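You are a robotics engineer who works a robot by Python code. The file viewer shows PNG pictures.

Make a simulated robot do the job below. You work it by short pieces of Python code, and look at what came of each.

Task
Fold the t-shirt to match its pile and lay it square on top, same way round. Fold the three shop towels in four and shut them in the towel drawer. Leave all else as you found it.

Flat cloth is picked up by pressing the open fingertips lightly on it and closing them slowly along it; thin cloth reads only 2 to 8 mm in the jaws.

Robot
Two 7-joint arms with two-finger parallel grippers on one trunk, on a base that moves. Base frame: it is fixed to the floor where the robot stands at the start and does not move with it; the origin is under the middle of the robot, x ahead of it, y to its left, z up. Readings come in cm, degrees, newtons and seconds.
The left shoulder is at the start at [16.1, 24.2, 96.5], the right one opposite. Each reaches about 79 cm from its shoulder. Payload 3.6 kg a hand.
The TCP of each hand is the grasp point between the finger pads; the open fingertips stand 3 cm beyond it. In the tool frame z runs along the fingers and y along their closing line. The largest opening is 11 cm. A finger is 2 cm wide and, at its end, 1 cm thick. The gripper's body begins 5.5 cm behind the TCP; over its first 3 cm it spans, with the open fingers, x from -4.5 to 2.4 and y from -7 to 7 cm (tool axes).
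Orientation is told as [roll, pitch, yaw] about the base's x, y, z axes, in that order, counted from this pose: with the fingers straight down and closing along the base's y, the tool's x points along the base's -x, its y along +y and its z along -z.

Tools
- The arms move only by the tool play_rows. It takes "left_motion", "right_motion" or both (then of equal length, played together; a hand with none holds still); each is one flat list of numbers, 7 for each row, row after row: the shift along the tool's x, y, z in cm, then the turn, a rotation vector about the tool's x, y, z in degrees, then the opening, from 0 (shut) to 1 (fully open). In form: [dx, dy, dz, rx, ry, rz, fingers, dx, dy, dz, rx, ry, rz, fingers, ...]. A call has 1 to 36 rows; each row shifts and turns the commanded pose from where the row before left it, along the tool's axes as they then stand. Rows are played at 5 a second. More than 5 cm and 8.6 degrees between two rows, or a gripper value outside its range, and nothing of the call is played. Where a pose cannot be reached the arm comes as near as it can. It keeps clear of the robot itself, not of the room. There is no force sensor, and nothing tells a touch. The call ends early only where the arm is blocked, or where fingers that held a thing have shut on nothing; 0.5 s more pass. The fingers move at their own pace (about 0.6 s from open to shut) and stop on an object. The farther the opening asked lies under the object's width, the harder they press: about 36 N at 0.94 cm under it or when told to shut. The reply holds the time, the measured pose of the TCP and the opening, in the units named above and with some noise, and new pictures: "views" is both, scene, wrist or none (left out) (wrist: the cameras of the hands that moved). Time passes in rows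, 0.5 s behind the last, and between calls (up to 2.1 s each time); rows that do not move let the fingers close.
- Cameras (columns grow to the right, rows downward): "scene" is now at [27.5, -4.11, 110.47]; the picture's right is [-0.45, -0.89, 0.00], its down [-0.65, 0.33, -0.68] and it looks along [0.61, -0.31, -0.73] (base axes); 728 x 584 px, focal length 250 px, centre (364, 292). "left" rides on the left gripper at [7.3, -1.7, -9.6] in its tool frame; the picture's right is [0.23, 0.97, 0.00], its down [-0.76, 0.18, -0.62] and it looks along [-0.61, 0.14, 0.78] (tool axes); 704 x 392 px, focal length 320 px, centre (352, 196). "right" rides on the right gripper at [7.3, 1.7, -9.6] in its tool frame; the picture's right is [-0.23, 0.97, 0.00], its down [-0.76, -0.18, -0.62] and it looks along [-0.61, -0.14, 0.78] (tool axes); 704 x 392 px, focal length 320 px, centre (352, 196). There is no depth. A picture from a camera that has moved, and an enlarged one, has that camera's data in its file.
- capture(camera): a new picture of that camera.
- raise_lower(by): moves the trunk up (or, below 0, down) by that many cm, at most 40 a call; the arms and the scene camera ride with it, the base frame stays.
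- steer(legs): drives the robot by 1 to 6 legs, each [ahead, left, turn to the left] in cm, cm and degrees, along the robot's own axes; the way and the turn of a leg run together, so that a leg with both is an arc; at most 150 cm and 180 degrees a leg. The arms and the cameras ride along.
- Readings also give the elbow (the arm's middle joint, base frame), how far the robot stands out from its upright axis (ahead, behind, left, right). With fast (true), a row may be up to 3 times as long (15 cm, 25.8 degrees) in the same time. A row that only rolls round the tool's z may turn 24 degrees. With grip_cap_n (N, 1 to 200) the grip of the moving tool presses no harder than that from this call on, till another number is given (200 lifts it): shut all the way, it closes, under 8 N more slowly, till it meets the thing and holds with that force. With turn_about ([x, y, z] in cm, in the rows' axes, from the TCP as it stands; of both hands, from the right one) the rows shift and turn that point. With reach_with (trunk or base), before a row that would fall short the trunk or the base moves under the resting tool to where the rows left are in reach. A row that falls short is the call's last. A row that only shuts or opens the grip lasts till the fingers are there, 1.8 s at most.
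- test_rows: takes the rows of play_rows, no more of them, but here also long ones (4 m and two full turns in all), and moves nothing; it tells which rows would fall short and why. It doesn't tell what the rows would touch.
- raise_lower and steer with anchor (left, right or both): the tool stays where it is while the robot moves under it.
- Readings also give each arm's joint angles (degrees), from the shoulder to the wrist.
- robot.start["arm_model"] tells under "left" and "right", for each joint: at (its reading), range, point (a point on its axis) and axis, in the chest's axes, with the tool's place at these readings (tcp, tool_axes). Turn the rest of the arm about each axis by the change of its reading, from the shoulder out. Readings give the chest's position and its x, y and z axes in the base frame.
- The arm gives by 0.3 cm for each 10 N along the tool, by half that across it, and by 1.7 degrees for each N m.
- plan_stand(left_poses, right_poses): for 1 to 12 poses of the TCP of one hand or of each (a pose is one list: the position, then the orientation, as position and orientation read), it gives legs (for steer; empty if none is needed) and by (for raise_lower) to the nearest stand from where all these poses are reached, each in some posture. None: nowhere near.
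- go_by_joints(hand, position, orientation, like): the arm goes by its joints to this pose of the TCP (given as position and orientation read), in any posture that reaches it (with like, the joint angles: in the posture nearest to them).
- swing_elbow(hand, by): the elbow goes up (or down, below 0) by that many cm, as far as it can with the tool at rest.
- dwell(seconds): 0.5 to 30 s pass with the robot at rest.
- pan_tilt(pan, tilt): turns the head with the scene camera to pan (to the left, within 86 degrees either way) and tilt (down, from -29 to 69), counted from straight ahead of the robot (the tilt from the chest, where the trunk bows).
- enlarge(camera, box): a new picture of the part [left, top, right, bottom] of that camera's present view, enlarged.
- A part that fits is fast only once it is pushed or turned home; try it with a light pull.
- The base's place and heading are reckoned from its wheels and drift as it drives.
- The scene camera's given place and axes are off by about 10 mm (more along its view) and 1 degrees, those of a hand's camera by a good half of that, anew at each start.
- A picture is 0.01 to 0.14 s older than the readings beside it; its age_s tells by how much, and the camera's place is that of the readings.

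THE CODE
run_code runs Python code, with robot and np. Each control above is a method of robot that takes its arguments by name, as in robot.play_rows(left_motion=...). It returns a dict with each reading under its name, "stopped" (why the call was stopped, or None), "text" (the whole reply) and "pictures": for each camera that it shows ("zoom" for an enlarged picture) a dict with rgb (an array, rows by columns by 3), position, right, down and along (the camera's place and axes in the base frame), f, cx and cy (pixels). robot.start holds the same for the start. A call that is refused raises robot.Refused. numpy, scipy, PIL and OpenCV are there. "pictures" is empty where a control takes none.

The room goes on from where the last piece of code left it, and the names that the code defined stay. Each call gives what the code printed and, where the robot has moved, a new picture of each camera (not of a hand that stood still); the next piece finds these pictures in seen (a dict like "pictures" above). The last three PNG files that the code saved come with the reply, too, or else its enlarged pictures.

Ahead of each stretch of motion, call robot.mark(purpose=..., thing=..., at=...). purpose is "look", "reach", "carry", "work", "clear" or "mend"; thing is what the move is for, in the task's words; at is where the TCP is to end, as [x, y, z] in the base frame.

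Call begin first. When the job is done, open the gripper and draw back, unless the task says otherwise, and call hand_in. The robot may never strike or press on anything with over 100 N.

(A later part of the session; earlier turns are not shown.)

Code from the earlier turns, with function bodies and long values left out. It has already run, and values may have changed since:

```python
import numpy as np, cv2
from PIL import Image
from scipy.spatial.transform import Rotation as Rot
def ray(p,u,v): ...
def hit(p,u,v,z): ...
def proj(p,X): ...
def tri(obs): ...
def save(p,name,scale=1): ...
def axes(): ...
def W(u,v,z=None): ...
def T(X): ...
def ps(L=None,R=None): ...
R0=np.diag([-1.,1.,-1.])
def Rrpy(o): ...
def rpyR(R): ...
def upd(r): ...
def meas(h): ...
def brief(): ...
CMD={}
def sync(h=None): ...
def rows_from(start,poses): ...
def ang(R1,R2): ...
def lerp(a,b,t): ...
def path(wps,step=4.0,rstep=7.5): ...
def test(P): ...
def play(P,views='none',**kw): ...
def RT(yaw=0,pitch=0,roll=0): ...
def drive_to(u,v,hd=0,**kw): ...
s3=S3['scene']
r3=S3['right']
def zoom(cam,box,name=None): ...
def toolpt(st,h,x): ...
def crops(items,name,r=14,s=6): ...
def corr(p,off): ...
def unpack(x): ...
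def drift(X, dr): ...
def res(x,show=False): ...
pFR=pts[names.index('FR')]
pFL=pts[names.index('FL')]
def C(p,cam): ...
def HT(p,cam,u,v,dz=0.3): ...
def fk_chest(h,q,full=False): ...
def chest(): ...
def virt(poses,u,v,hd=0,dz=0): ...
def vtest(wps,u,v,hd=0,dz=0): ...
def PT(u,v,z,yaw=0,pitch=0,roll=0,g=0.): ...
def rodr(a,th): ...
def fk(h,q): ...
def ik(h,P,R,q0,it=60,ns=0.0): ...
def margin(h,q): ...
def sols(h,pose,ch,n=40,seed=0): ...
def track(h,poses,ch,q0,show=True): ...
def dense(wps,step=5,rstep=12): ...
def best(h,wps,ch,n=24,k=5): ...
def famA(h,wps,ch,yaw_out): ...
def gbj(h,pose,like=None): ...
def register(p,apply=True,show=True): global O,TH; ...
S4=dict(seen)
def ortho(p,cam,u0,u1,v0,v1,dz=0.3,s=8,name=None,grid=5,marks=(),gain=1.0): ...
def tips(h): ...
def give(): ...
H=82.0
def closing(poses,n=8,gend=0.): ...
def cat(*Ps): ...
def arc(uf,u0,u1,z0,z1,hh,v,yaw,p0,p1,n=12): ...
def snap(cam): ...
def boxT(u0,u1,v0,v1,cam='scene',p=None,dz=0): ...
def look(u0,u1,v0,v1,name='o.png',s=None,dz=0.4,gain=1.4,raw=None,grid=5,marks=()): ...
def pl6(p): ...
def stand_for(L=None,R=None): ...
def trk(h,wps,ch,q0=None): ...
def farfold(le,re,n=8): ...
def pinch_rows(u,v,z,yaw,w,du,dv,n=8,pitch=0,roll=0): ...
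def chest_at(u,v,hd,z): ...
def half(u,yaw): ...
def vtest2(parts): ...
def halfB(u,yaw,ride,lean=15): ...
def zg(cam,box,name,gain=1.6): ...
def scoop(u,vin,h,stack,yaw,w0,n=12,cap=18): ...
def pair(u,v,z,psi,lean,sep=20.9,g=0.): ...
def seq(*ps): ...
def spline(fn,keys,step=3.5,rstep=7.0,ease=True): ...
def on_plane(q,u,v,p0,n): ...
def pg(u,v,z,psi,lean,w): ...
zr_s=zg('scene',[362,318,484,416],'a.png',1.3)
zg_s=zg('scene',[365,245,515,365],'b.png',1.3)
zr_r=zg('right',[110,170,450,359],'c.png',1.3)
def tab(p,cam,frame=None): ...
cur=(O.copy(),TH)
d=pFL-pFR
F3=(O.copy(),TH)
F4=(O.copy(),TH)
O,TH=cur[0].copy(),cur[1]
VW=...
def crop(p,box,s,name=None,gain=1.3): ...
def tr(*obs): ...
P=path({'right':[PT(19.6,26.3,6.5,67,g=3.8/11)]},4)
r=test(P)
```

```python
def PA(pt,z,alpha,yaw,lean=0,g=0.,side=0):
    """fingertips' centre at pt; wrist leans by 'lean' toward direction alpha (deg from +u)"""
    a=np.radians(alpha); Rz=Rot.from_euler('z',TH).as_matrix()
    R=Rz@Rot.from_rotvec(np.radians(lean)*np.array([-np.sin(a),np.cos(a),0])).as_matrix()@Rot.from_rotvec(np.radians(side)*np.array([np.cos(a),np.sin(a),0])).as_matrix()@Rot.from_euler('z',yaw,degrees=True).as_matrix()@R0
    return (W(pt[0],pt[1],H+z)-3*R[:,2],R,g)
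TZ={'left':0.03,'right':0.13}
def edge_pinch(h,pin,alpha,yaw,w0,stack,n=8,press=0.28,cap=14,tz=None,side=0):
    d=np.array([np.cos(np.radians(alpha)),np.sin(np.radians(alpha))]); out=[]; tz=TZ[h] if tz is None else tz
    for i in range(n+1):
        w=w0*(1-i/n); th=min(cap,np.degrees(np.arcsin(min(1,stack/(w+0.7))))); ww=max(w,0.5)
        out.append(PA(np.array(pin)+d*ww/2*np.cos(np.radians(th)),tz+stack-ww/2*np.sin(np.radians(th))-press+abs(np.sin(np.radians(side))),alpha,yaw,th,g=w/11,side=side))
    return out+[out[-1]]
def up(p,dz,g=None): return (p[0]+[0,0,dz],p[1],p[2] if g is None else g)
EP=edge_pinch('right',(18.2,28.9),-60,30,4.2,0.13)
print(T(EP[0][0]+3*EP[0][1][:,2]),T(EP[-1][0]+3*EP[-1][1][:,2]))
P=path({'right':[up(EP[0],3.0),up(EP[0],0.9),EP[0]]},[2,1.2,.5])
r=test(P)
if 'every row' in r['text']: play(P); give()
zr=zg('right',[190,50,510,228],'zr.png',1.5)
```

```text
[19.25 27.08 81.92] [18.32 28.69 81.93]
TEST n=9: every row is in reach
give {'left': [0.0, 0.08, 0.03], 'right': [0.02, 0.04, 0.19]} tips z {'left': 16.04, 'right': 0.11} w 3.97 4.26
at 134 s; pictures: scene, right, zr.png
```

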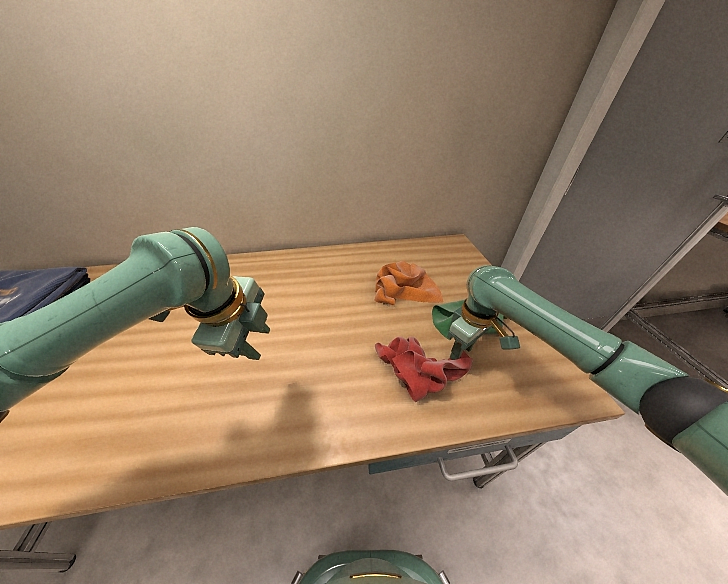

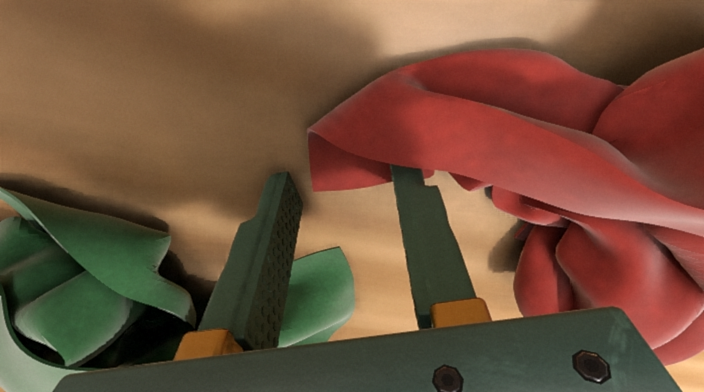

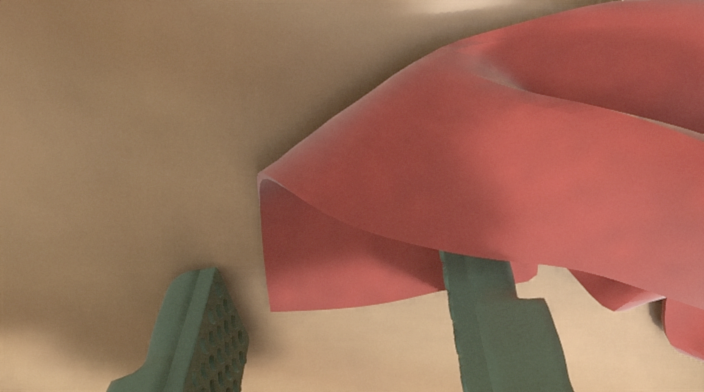

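```python
robot.mark(purpose='work',thing='red shop towel, pick up by a corner',at=list(PT(14,44,46)[0]))
play({'right':EP[1:]}); give()
zr=zg('right',[190,50,510,228],'zr.png',1.5)
```

```text
give {'left': [-0.01, 0.04, -0.02], 'right': [0.09, -0.19, 0.28]} tips z {'left': 15.99, 'right': 0.21} w 3.97 0.23
at 136 s; pictures: scene, right, zr.png
```

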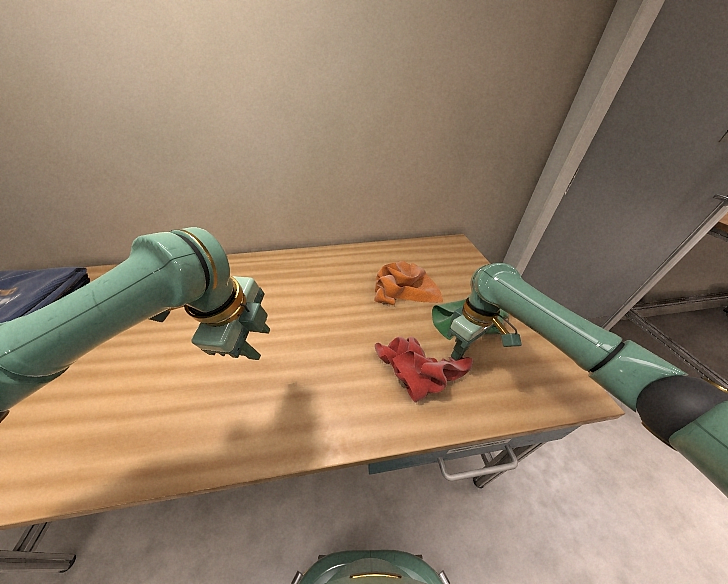

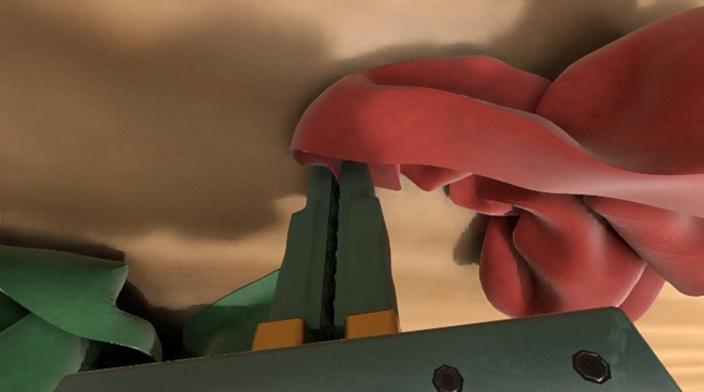

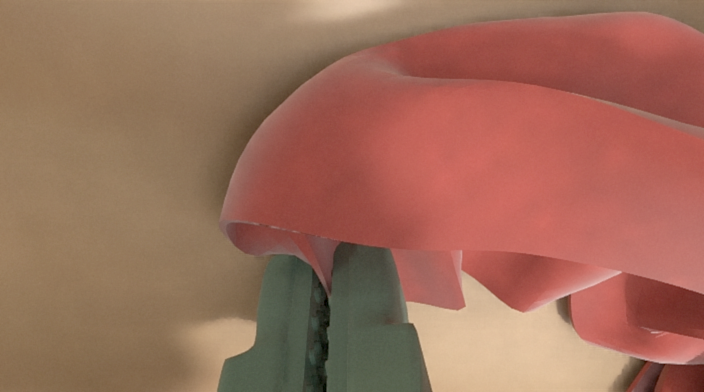

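```python
def one(h):
    return lambda u,v,z,yaw,pitch,roll,w=0:{h:PT(u,v,z,yaw,pitch,roll,g=w/11)}
fr,fl=one('right'),one('left')
def params(h):
    p,R,g=CMD[h]; t=T(p+3*R[:,2]); M=Rot.from_euler('z',-TH).as_matrix()@R@R0.T
    yaw,roll,pitch=Rot.from_matrix(M).as_euler('zxy',degrees=True)
    return (t[0],t[1],t[2]-H,yaw,pitch,roll,g*11)
k0=params('right'); print(np.round(k0,1))
for end in ((14,44,47,30,-10,15,0),(14,44,47,30,-20,25,0),(14,44,47,30,-30,35,0)):
    P=spline(fr,[k0,(18,29.5,6,30,k0[4],k0[5],0),(15.5,38,26,30,end[4]/2,end[5]/2,0),end],3.5,6)
    r=test(P)
    if 'every row' in r['text']: play(P); give(); brief(); break
```

```text
[18.3 28.7 -0.1 30.4  5.4  9.3  0. ]
TEST n=16: every row is in reach
give {'left': [0.01, 0.06, -0.03], 'right': [0.02, 0.07, 0.01]} tips z {'left': 15.98, 'right': 47.01} w 3.97 0.23
t 139.7 stopped None
left T [ 16.51  70.68 100.89] o [13.9, 0.0, -129.6] w 3.97 q [66.0, 48.1, -54.4, 128.1, 114.8, -131.3, 17.4] elb [  4.58  98.17 109.61]
right T [ 13.49  43.3  131.86] o [8.1, -16.2, 6.8] w 0.23 q [121.2, 24.2, -64.4, 88.5, 161.0, -134.3, 85.8] elb [ -0.72  17.66 133.  ]
base [42.96, 16.86, -31.4] [-29.04  56.53] chest [-23.89  56.02 120.29] bow 7.7 travel [-31.6, 44.7] out [49.0, 31.0, 53.0, 42.0]
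at 140 s; pictures: scene, right
```

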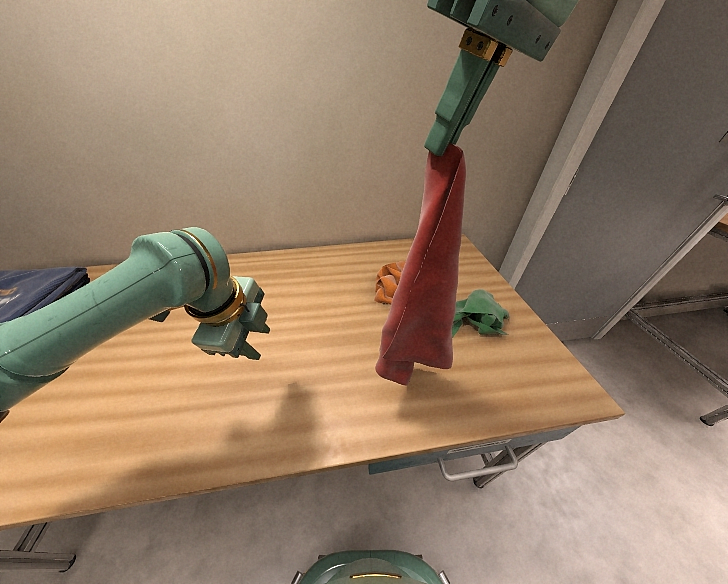

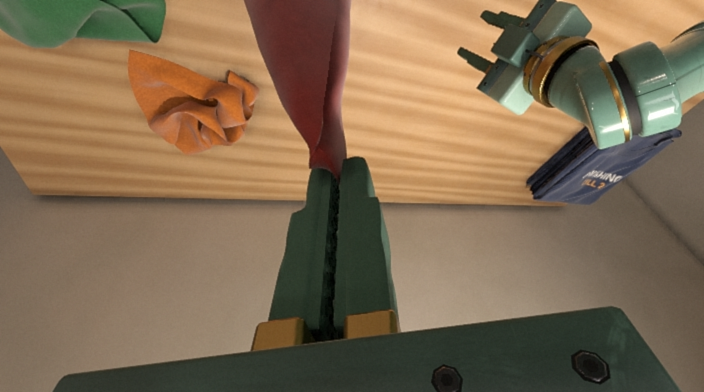

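```python
robot.mark(purpose='reach',thing='red shop towel, second corner',at=list(PT(13,60,17)[0]))
k0=params('left'); print(np.round(k0,1))
P=spline(fl,[k0,(12,62,19,-90,0,-55,6)],3.5,7)
r=test(P)
if 'every row' in r['text']: play(P); brief()
za=zg('scene',[340,130,500,400],'a.png',1.5)
zb=zg('scene',[360,310,480,406],'b.png',1.5)
```

```text
[  17.2   70.4   16.  -106.1  -13.3   -3.9    4. ]
TEST n=10: every row is in reach
t 142.5 stopped None
left T [ 12.01  64.54 102.74] o [0.4, -54.9, -113.6] w 5.92 q [29.3, 45.9, -19.0, 129.1, 115.4, -87.2, -5.5] elb [ -4.65  99.68 100.29]
right T [ 13.51  43.3  131.83] o [8.0, -16.2, 6.8] w 0.23 q [121.1, 24.3, -64.4, 88.5, 160.9, -134.3, 85.8] elb [ -0.72  17.66 133.  ]
base [42.96, 16.86, -31.4] [-29.04  56.53] chest [-23.9   56.04 120.3 ] bow 7.7 travel [-31.6, 44.7] out [49.0, 31.0, 54.0, 42.0]
at 143 s; pictures: scene, left, a.png, b.png
```

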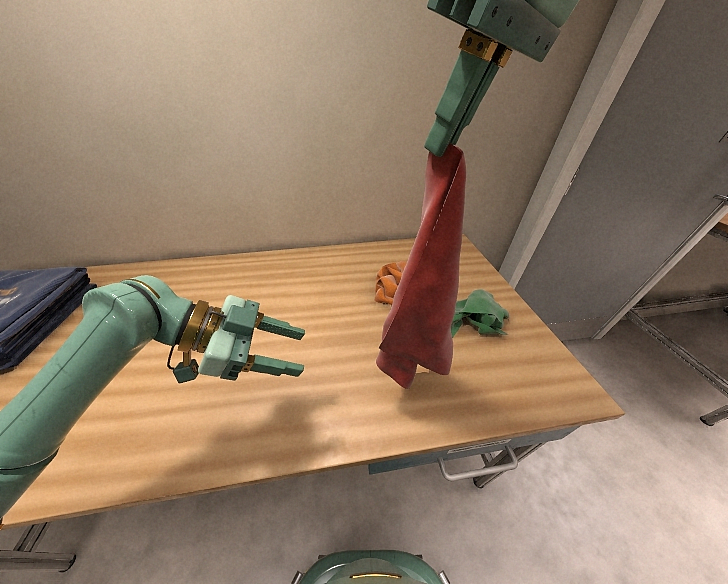

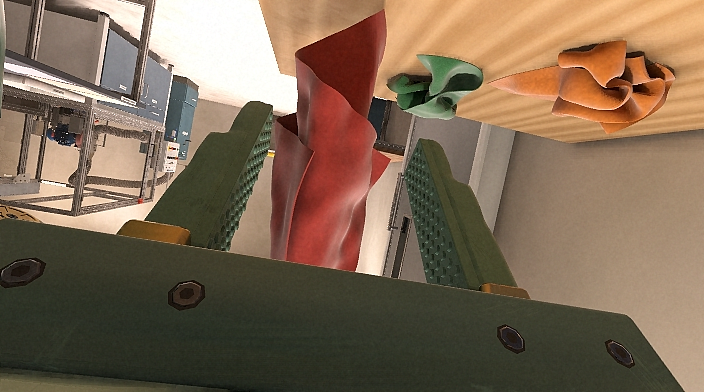

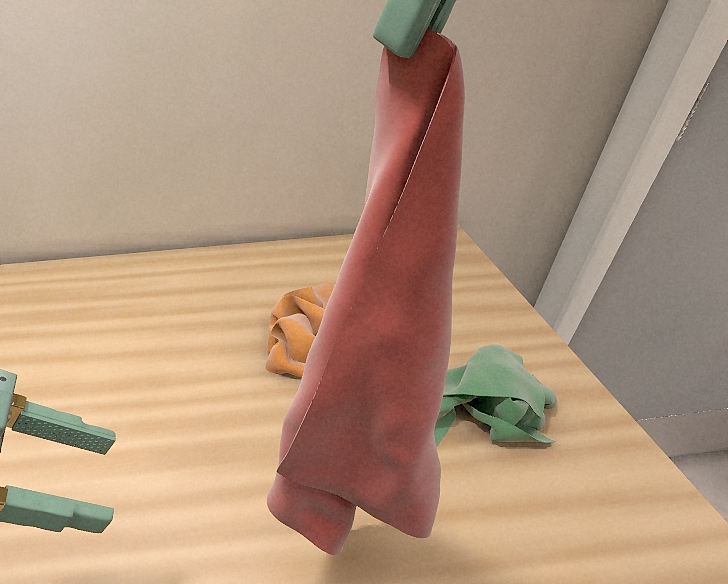

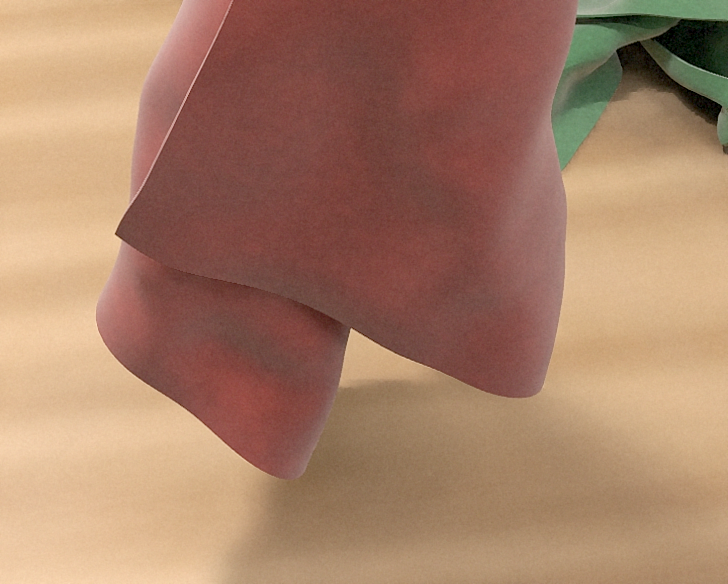

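```python
zl=zg('left',[210,0,470,280],'zl.png',1.4)
VW['a']=tab(za,'scene'); VW['b']=tab(zb,'scene'); VW['l']=tab(zl,'left'); l0=tab(snap('left'),'left')
A_=tr(('b',116,235),(l0,314,150))
print('bottom tip'); print(hit(l0,385,9,0), [ (z,hit(l0,385,9,z)) for z in (1,2,3)])
```

```text
[10.72 49.65 18.68] [0. 0.]
bottom tip
[15.81 37.28  0.  ] [(1, array([15.57, 39.16,  1.  ])), (2, array([15.33, 41.03,  2.  ])), (3, array([15.09, 42.9 ,  3.  ]))]
at 143 s; pictures: zl.png
```

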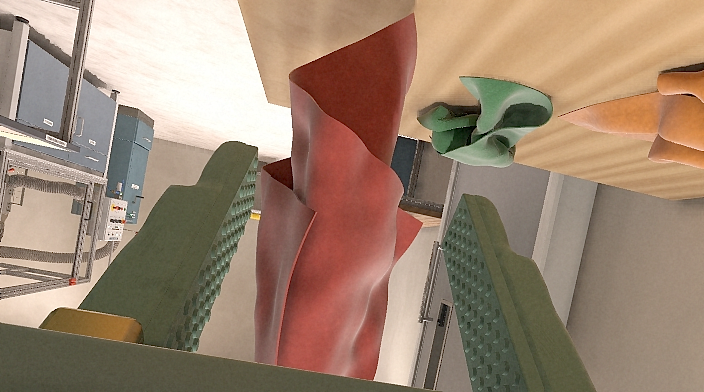

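```python
def hang(u,v,z,yaw,lean): return {'right':PA((u,v),z,yaw+180,yaw,lean)}
print(ang(hang(14,44,47,28.7,18)['right'][1],CMD['right'][1]))
for end in ((14,44,47,125,35),(14,44,47,115,35)):
    P=spline(hang,[(14,44,47,28.7,18),end],3.5,7); r=test(P)
    if 'every row' in r['text']:
        robot.mark(purpose='work',thing='red shop towel, turn its corner to the left hand',at=list(P['right'][-1][0]))
        play(P); upd(robot.dwell(seconds=1.0)); brief(); break
za=zg('scene',[320,130,500,420],'a.png',1.5)
zl=zg('left',[210,0,470,280],'zl.png',1.4)
```

```text
8.767487443903232
TEST n=15: right hand would fall short: row 10, 11, 12, 13, 14, 15 (row 10: joint 5 at its end (1 is at the shoulder); short by 0.1 cm and 7.0 degrees; another posture of the arm reaches the last pose; with reach_with the robot looks for a place from which the rows are in reach)
TEST n=14: right hand would fall short: row 10, 11, 12, 13, 14 (row 10: joint 5 at its end (1 is at the shoulder); short by 0.1 cm and 4.0 degrees; another posture of the arm reaches the last pose; with reach_with the robot looks for a place from which the rows are in reach)
at 143 s; pictures: scene, a.png, zl.png
```

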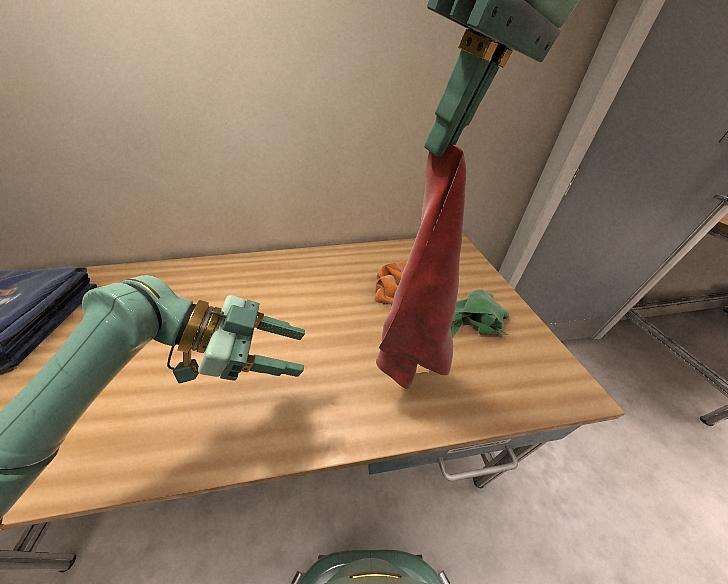

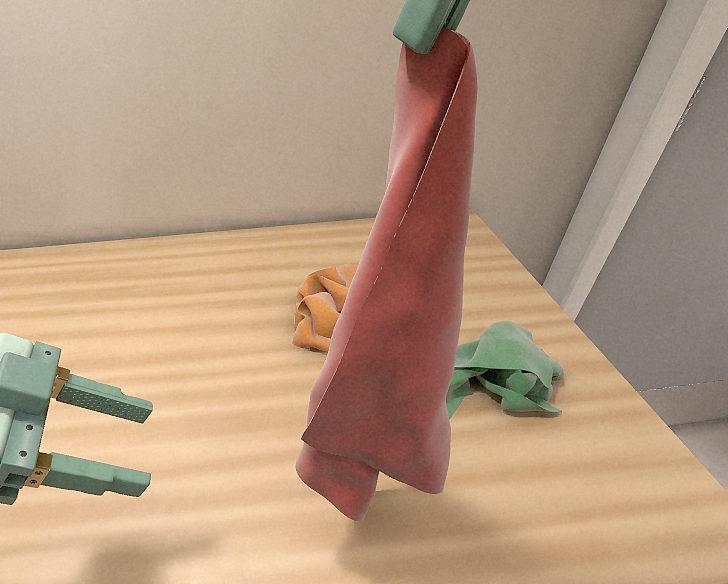

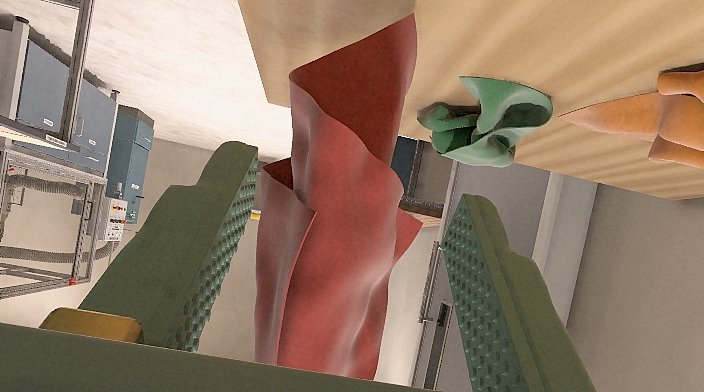

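```python
k0=params('right')
for end in ((14,44,47,120,-10,35,0),(14,44,47,120,-20,35,0),(14,44,47,120,-30,35,0)):
    P=spline(fr,[k0,end],3.5,7); r=test(P)
    if 'every row' in r['text']:
        robot.mark(purpose='work',thing='red shop towel, turn its corner to the left hand',at=list(P['right'][-1][0]))
        play(P); upd(robot.dwell(seconds=1.0)); brief(); break
za=zg('scene',[320,130,500,420],'a.png',1.5)
zl=zg('left',[210,0,470,280],'zl.png',1.4)
```

```text
TEST n=15: every row is in reach
t 147.9 stopped None
left T [ 12.05  64.53 102.74] o [0.4, -54.8, -113.6] w 5.92 q [29.4, 45.9, -19.1, 129.1, 115.4, -87.3, -5.5] elb [ -4.62  99.58 100.3 ]
right T [ 13.62  42.35 131.39] o [-28.2, -23.6, 106.0] w 0.23 q [100.4, 24.1, -38.3, 94.3, 155.1, -135.1, -1.9] elb [  1.59  16.59 123.71]
base [42.96, 16.86, -31.4] [-29.04  56.53] chest [-23.89  56.03 120.28] bow 7.7 travel [-31.6, 44.7] out [50.0, 31.0, 54.0, 43.0]
at 149 s; pictures: scene, right, a.png, zl.png
```

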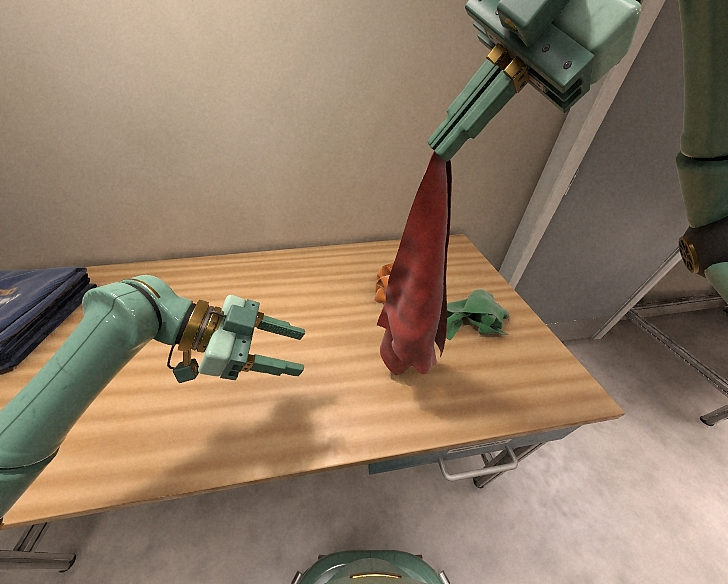

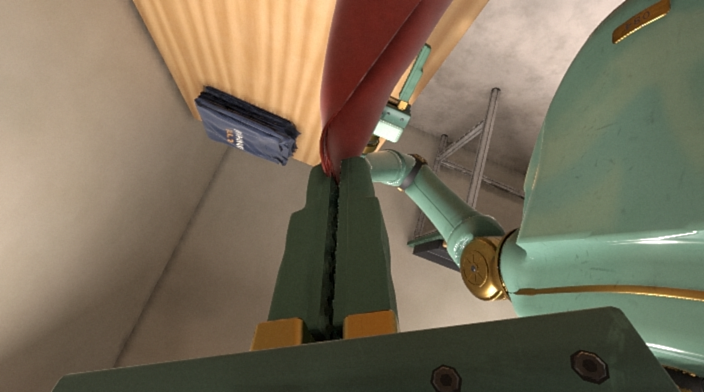

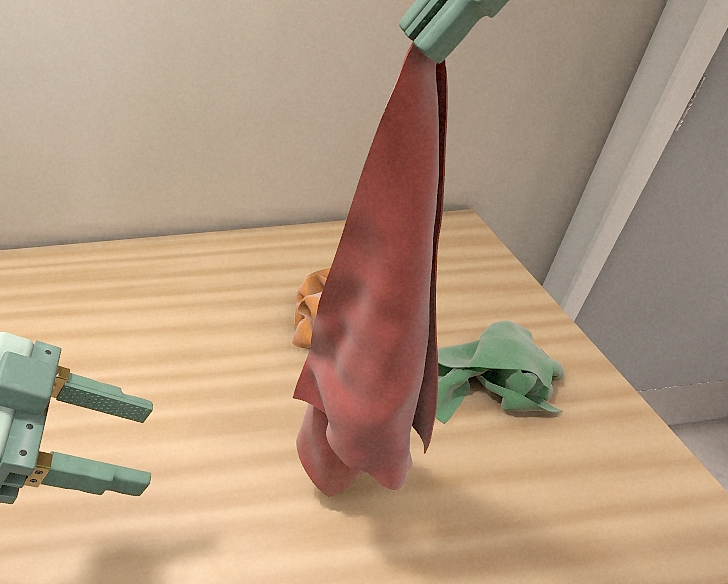

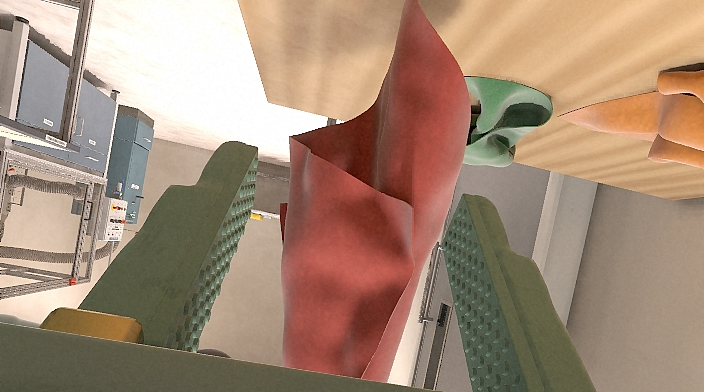

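```python
zb=zg('scene',[362,290,452,362],'b.png',1.6)
zl=zg('left',[270,90,450,230],'zl.png',1.5)
VW['a']=tab(za,'scene'); VW['b']=tab(zb,'scene'); VW['l']=tab(zl,'left')
def epi(p1,pts,p2,name,rng=(10,70)):
    im=(255*(p2['rgb']/255.)**(1/1.5)).astype(np.uint8).copy(); cols=[(255,255,0),(0,255,255),(0,255,0),(255,0,255),(255,255,255),(0,0,255)]
    for (u,v),c in zip(pts,cols):
        X=p1['position']+np.linspace(*rng,60)[:,None]*ray(p1,u,v); uv=proj(p2,X); cv2.polylines(im,[np.round(uv).astype(np.int32)],False,c,1)
    Image.fromarray(im).save(name)
```

```text
at 151 s; pictures: b.png, zl.png
```

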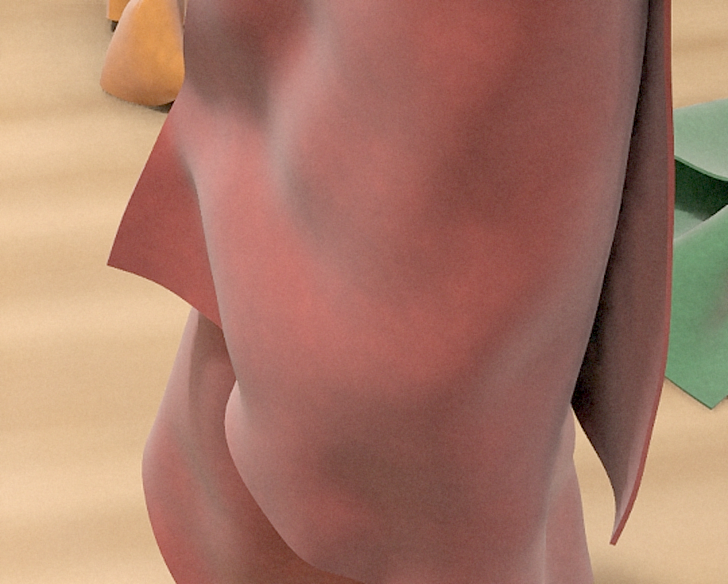

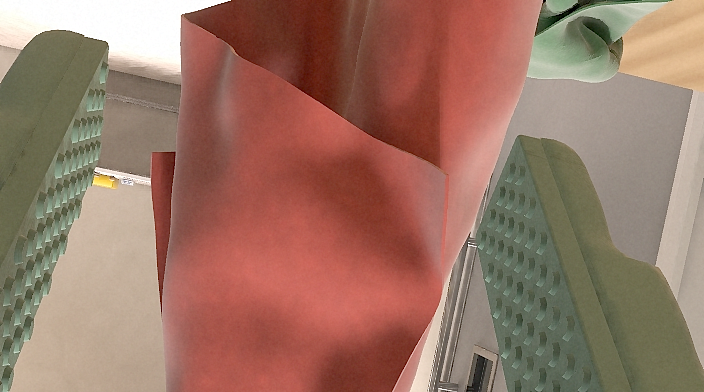

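```python
Cc=tr(('b',107,265),('l',446,175))
def edge3d(p1,poly1,p2,poly2):
    """for each point of poly1, where its epipolar line crosses poly2"""
    out=[]
    for u,v in poly1:
        n=np.cross(ray(p1,u,v),p2['position']-p1['position']); ds=[ray(p2,*w)@n for w in poly2]
        for i in range(len(poly2)-1):
            if ds[i]*ds[i+1]<=0:
                t=ds[i]/(ds[i]-ds[i+1]); w=np.array(poly2[i])*(1-t)+np.array(poly2[i+1])*t
                out.append(tri([(p1,u,v),(p2,*w)])[0])
    return np.array(out)
print('up edge',edge3d(VW['b'],[(125,215),(150,155),(172,105),(184,50)],VW['l'],[(446,175),(446,230),(441,290),(425,330),(394,390)]))
print('low edge',edge3d(VW['b'],[(140,277),(180,298),(220,328)],VW['l'],[(446,175),(410,153),(370,135),(300,92),(237,53),(183,14)]))
print('low edge2',edge3d(VW['l'],[(370,135),(300,92),(237,53)],VW['b'],[(107,265),(180,298),(220,328),(238,380),(226,430),(260,500),(320,565)]))
```

```text
[17.32 49.07 17.57] [0.2 0.1]
up edge [[17.69 48.6  18.8 ]
 [18.05 47.99 20.32]
 [18.1  47.53 21.79]
 [17.52 47.48 24.  ]]
low edge [[17.04 48.34 17.33]
 [16.55 47.48 16.99]
 [15.78 46.68 16.67]]
low edge2 [[15.18 46.61 16.52]
 [12.68 46.8  15.67]]
at 151 s; pictures: none, as the robot has not moved
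```

```python
def side_pose(pt,alpha,lean,w,back=0):
    p=PA(pt[:2],pt[2],alpha,alpha-180,lean,g=w/11); return (p[0]-back*p[1][:,2],p[1],p[2])
G=(16.45,46.55,18.7)
robot.mark(purpose='reach',thing='red shop towel, second corner',at=list(side_pose(G,60,80,4.5)[0]))
P=path({'left':[side_pose(G,63,77,4.5,9),side_pose(G,60,80,4.5,5.5)]},[3,2],6)
r=test(P)
if 'every row' in r['text']: play(P); brief()
zb=zg('scene',[340,280,460,376],'b.png',1.6)
zl=zg('left',[200,20,500,200],'zl.png',1.5)
```

```text
TEST n=8: every row is in reach
t 153.2 stopped None
left T [ 20.64  53.79 102.16] o [-0.4, -80.0, -142.7] w 4.47 q [51.8, 17.3, -31.8, 73.9, 149.5, -109.3, -38.9] elb [ 5.24 84.1  99.99]
right T [ 13.63  42.32 131.38] o [-28.2, -23.6, 106.0] w 0.23 q [100.4, 24.1, -38.3, 94.3, 155.1, -135.1, -1.9] elb [  1.59  16.59 123.71]
base [42.96, 16.86, -31.4] [-29.04  56.53] chest [-23.89  56.02 120.29] bow 7.7 travel [-31.6, 44.7] out [62.0, 31.0, 39.0, 43.0]
at 153 s; pictures: scene, left, b.png, zl.png
```

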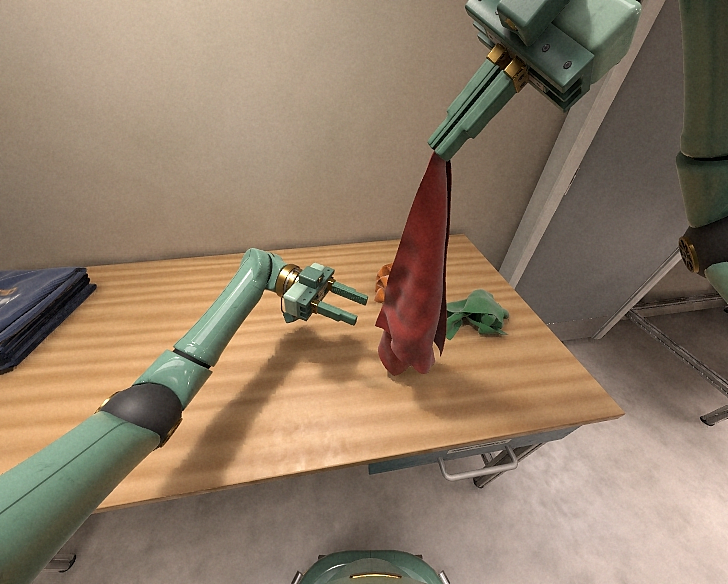

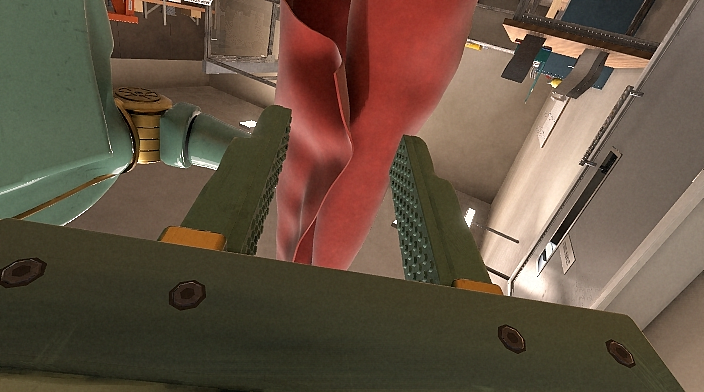

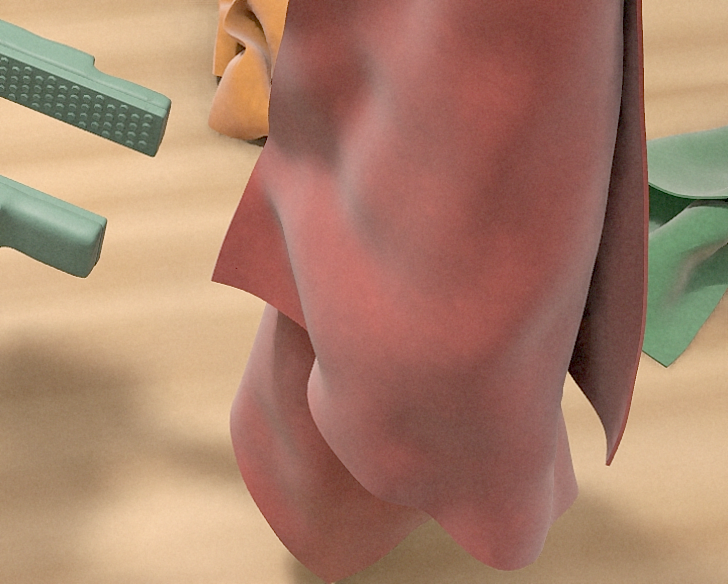

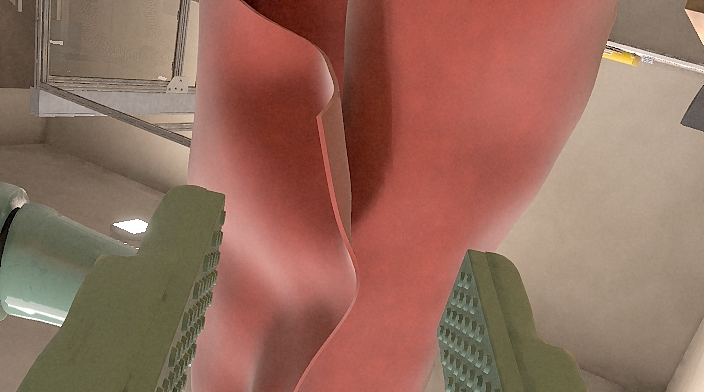

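```python
VW['b']=tab(zb,'scene'); VW['l']=tab(zl,'left'); C2=tr(('b',211,281),('l',317,117))
G=tuple(np.array(G)+np.clip(C2-Cc,-0.8,0.8)); print(G)
P=cat(path({'left':[side_pose(G,60,80,3.6,1.2),side_pose(G,60,80,3.0,0)]},[1.5,.7]),{'left':[side_pose(G,60,80,1.5,0.03),side_pose(G,60,80,0,0),side_pose(G,60,80,0,0)]})
play(P); give()
zb=zg('scene',[340,280,460,376],'b.png',1.6)
zl=zg('left',[200,20,500,200],'zl.png',1.5)
```

```text
[16.77 49.21 17.42] [4.2 6.5]
(np.float64(15.902090253857132), np.float64(46.69036243169149), np.float64(18.55328811120643))
give {'left': [-0.02, 0.06, -0.01], 'right': [0.07, 0.04, -0.04]} tips z {'left': 18.54, 'right': 46.96} w 0.2 0.23
at 156 s; pictures: scene, left, b.png, zl.png
```

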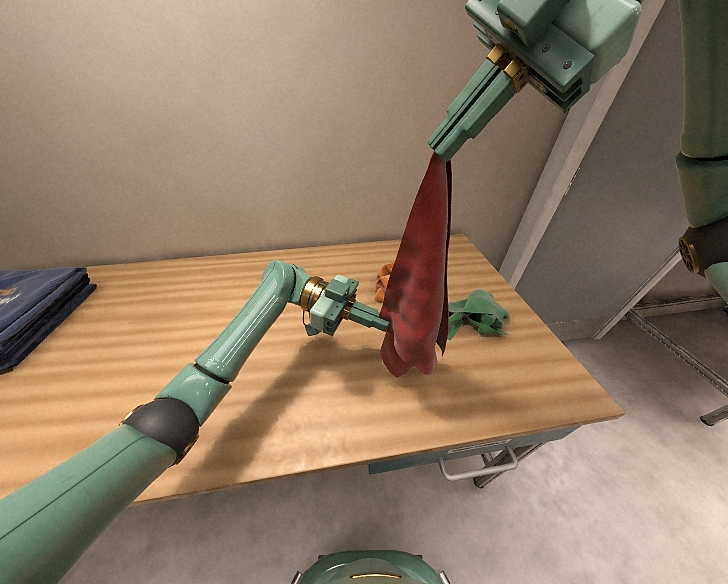

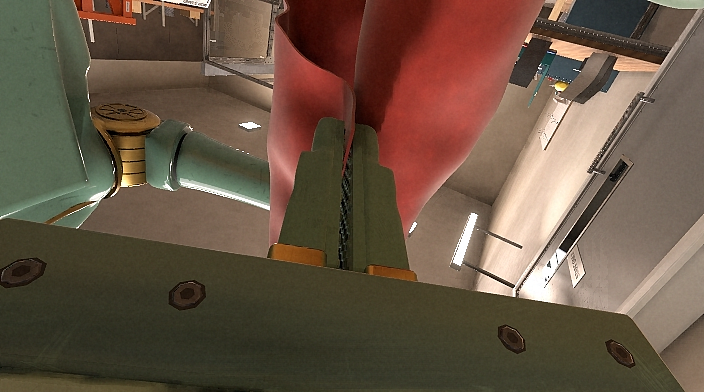

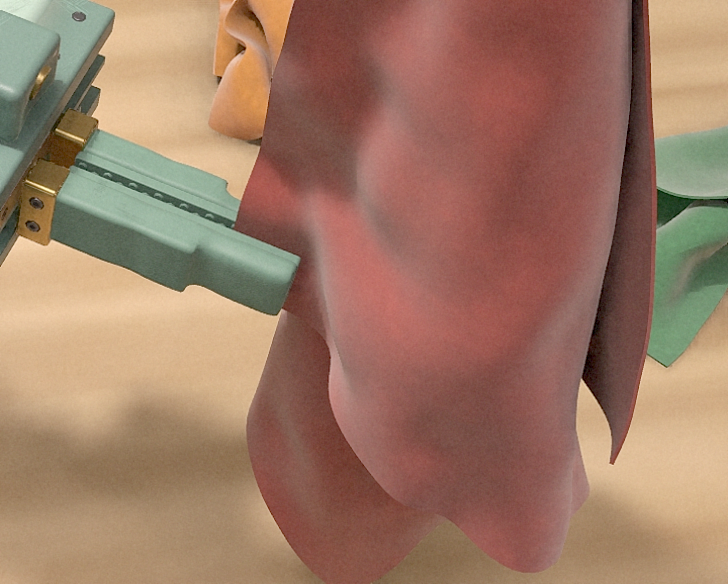

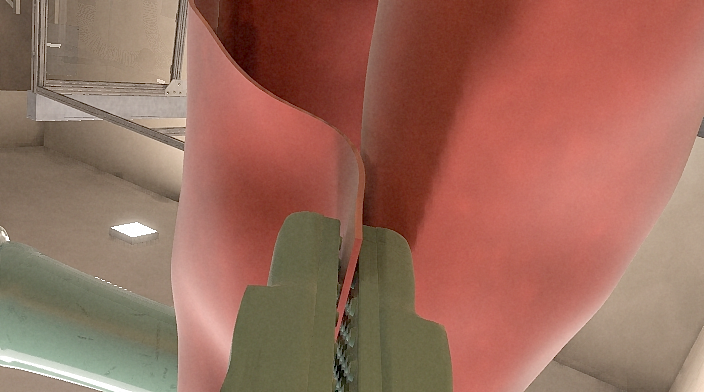

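```python
def clearance(h,pose):
    p,R,g=pose; w=g*5.5; cy=-1.7 if h=='left' else 1.7
    pts={'tips':[(x,s*(w+1),3) for x in(-1,1) for s in(-1,1)],'body':[(x,y,z) for x in(-4.5,2.4) for y in(-7,7) for z in(-5.5,-8.5)]+[(5.5*np.cos(a),6.5*np.sin(a),z) for a in np.linspace(0,6.28,12) for z in(-11,-19)],'cam':[(7.3+a,cy+b,-9.6+c) for a in(-2,3.5) for b in(-2.5,2.5) for c in(-3.5,1.5)]}
    return {k:round(float(((R@np.array(v,float).T).T+p)[:,2].min()-H),1) for k,v in pts.items()}
def tipT(h,pose=None):
    p,R,g=pose or CMD[h]; return T(p+3*R[:,2])-[0,0,H]
def stretch(target,bulge=2.0,n=None):
    a={h:CMD[h] for h in target}; l0,r0=tipT('left'),tipT('right'); l1,r1=tipT('left',target['left']),tipT('right',target['right'])
    d0,d1=l0-r0,l1-r1; L0,L1=np.linalg.norm(d0),np.linalg.norm(d1); om=np.arccos(d0@d1/L0/L1)
    def fn(t):
        d=(np.sin((1-t)*om)*d0/L0+np.sin(t*om)*d1/L1)/np.sin(om)*(L0+(L1-L0)*t-bulge*np.sin(np.pi*t)); rr=r0+(r1-r0)*t**1.3; out={}
        for h,pt in (('right',rr),('left',rr+d)):
            R=lerp(a[h],target[h],t)[1]; out[h]=(W(pt[0],pt[1],H+pt[2])-3*R[:,2],R,0.)
        return out
    return spline(fn,[(0,),(.5,),(1,)],3,6)
def two(u,v,z,sep,pitch,rl=-8,rr=32,wl=0,wr=None,du=0):
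    return {'left':PT(u+du/2,v+sep/2,z,-90,pitch,rl,g=wl/11),'right':PT(u-du/2,v-sep/2,z,90,pitch,rr,g=(wl if wr is None else wr)/11)}
tg=two(10,67,37,28,-15)
P=stretch(tg); r=test(P)
print([clearance(h,two(10,67,2,28,-50,rr=20)[h]) for h in('left','right')])
if 'every row' in r['text']:
    robot.mark(purpose='work',thing='red shop towel, spread it by two corners',at=list(tg['left'][0]))
    play(P); give(); brief()
```

```text
TEST n=16: every row is in reach
[{'tips': 1.1, 'body': 1.8, 'cam': 4.9}, {'tips': 1.0, 'body': 1.2, 'cam': 3.1}]
give {'left': [0.03, 0.09, -0.05], 'right': [0.1, 0.09, -0.02]} tips z {'left': 36.95, 'right': 36.98} w 0.2 0.23
t 159.6 stopped None
left T [  9.23  81.51 121.82] o [15.0, -7.8, -115.4] w 0.2 q [114.9, 74.0, -62.2, 130.2, 163.7, -135.3, 29.6] elb [ -4.15 107.16 124.69]
right T [  9.4   51.53 121.44] o [-17.6, -30.8, 76.2] w 0.23 q [91.1, 19.6, -47.9, 117.2, 129.9, -117.1, 31.5] elb [  3.02  19.16 118.7 ]
base [42.96, 16.86, -31.4] [-29.04  56.53] chest [-23.93  56.09 120.39] bow 7.6 travel [-31.6, 44.7] out [44.0, 31.0, 60.0, 40.0]
at 160 s; pictures: scene, right, left
```

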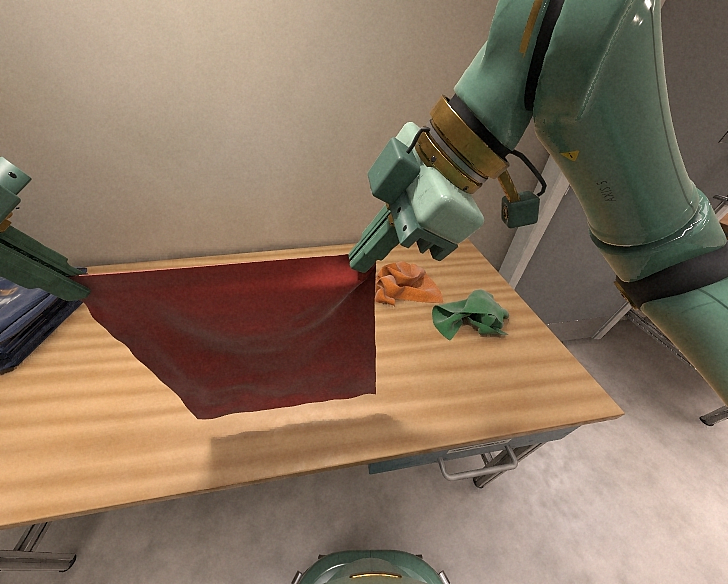

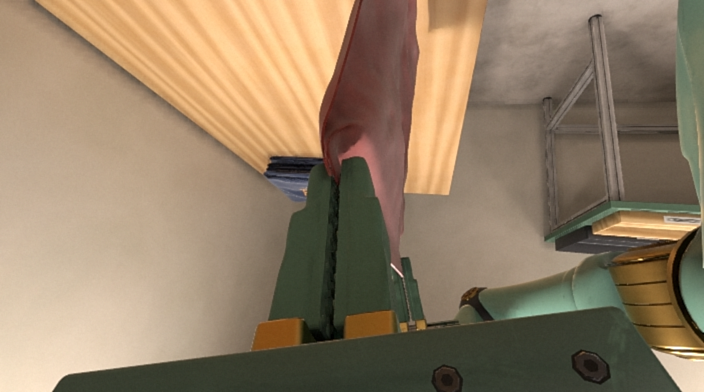

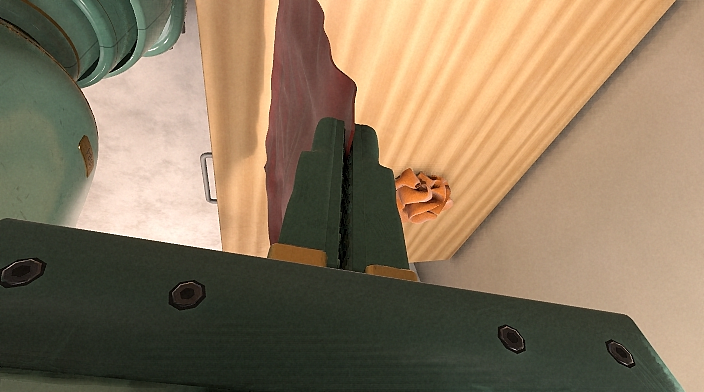

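```python
def vortho(u0,v0,v1,z0,z1,name='o.png',s=18,gain=1.5):
    p=snap('scene'); uv=proj(tab(p,'scene'),np.array([[u0,v,z] for v in(v0,v1) for z in(z0,z1)],float)); lo=np.maximum(uv.min(0),0); hi=np.minimum(uv.max(0),[728,584])
    z=zoom('scene',[lo[0],lo[1],hi[0],hi[1]]); q=tab(z,'scene')
    zs=np.arange(z1,z0,-1/s); vs=np.arange(v1,v0,-1/s); X=np.stack(np.broadcast_arrays(u0,vs[None,:],zs[:,None]),-1).astype(float)
    m=(proj(q,X)-.5).astype(np.float32); im=cv2.remap(np.ascontiguousarray(z['rgb']),m[...,0],m[...,1],cv2.INTER_CUBIC); im=(255*(im/255.)**(1/gain)).astype(np.uint8); ov=im.copy()
    for zz in range(int(np.ceil(z0/5)*5),int(z1)+1,5): cv2.line(ov,(0,int((z1-zz)*s)),(im.shape[1],int((z1-zz)*s)),(255,255,255),1); cv2.putText(im,str(zz),(1,int((z1-zz)*s)+4),0,.4,(255,255,0),1)
    for v in range(int(np.ceil(v0/5)*5),int(v1)+1,5): cv2.line(ov,(int((v1-v)*s),0),(int((v1-v)*s),im.shape[0]),(255,255,255),1); cv2.putText(im,str(v),(int((v1-v)*s)-10,10),0,.4,(0,255,255),1)
    Image.fromarray(cv2.addWeighted(im,.8,ov,.2,0)).save(name); return z
z=vortho(10,44,90,0,44)
```

```text
at 162 s; pictures: o.png
```

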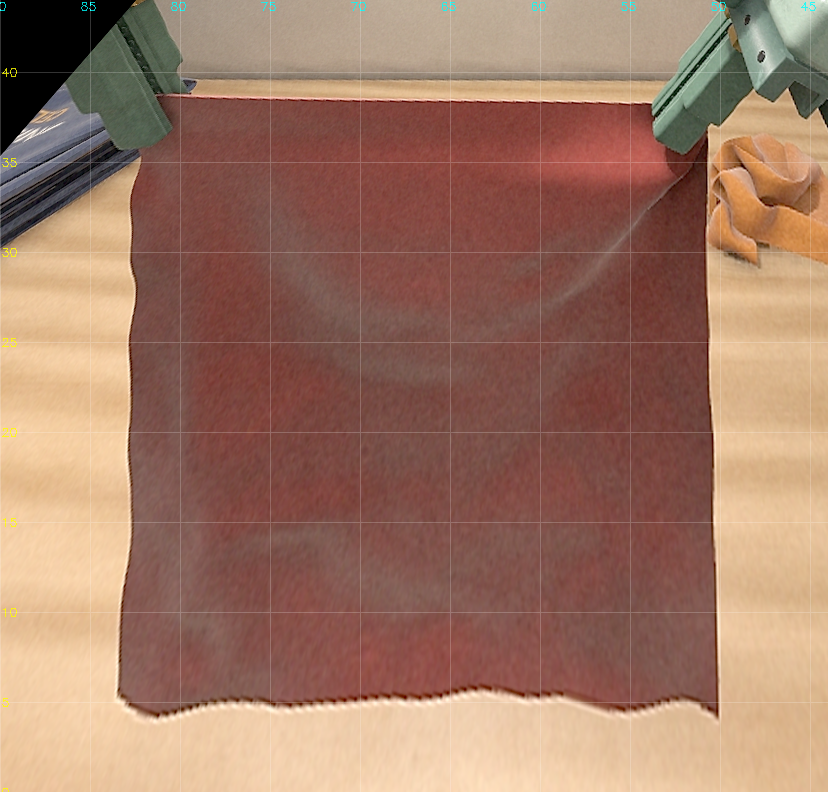

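```python
robot.mark(purpose='work',thing='red shop towel, fold in half',at=list(PT(15,67,2)[0]))
f2=lambda u,z,pitch,rr,sep=27.8,v=67:two(u,v,z,sep,pitch,rr=rr)
P=spline(f2,[(10,37,-15,32),(10.6,33.2,-13,32),(14,30.7,-10,31),(21,25,-8,30),(28.5,17.8,-10,28)],2.2,6); r=test(P)
if 'every row' in r['text']:
    play(P); give()
    z=look(0,45,42,92,dz=0.2,raw='raw.png',gain=1.3)
```

```text
TEST n=14: every row is in reach
give {'left': [-0.04, 0.05, -0.12], 'right': [0.07, 0.06, -0.03]} tips z {'left': 17.68, 'right': 17.77} w 0.2 0.2
at 166 s; pictures: scene, right, left, o.png, raw.png
```

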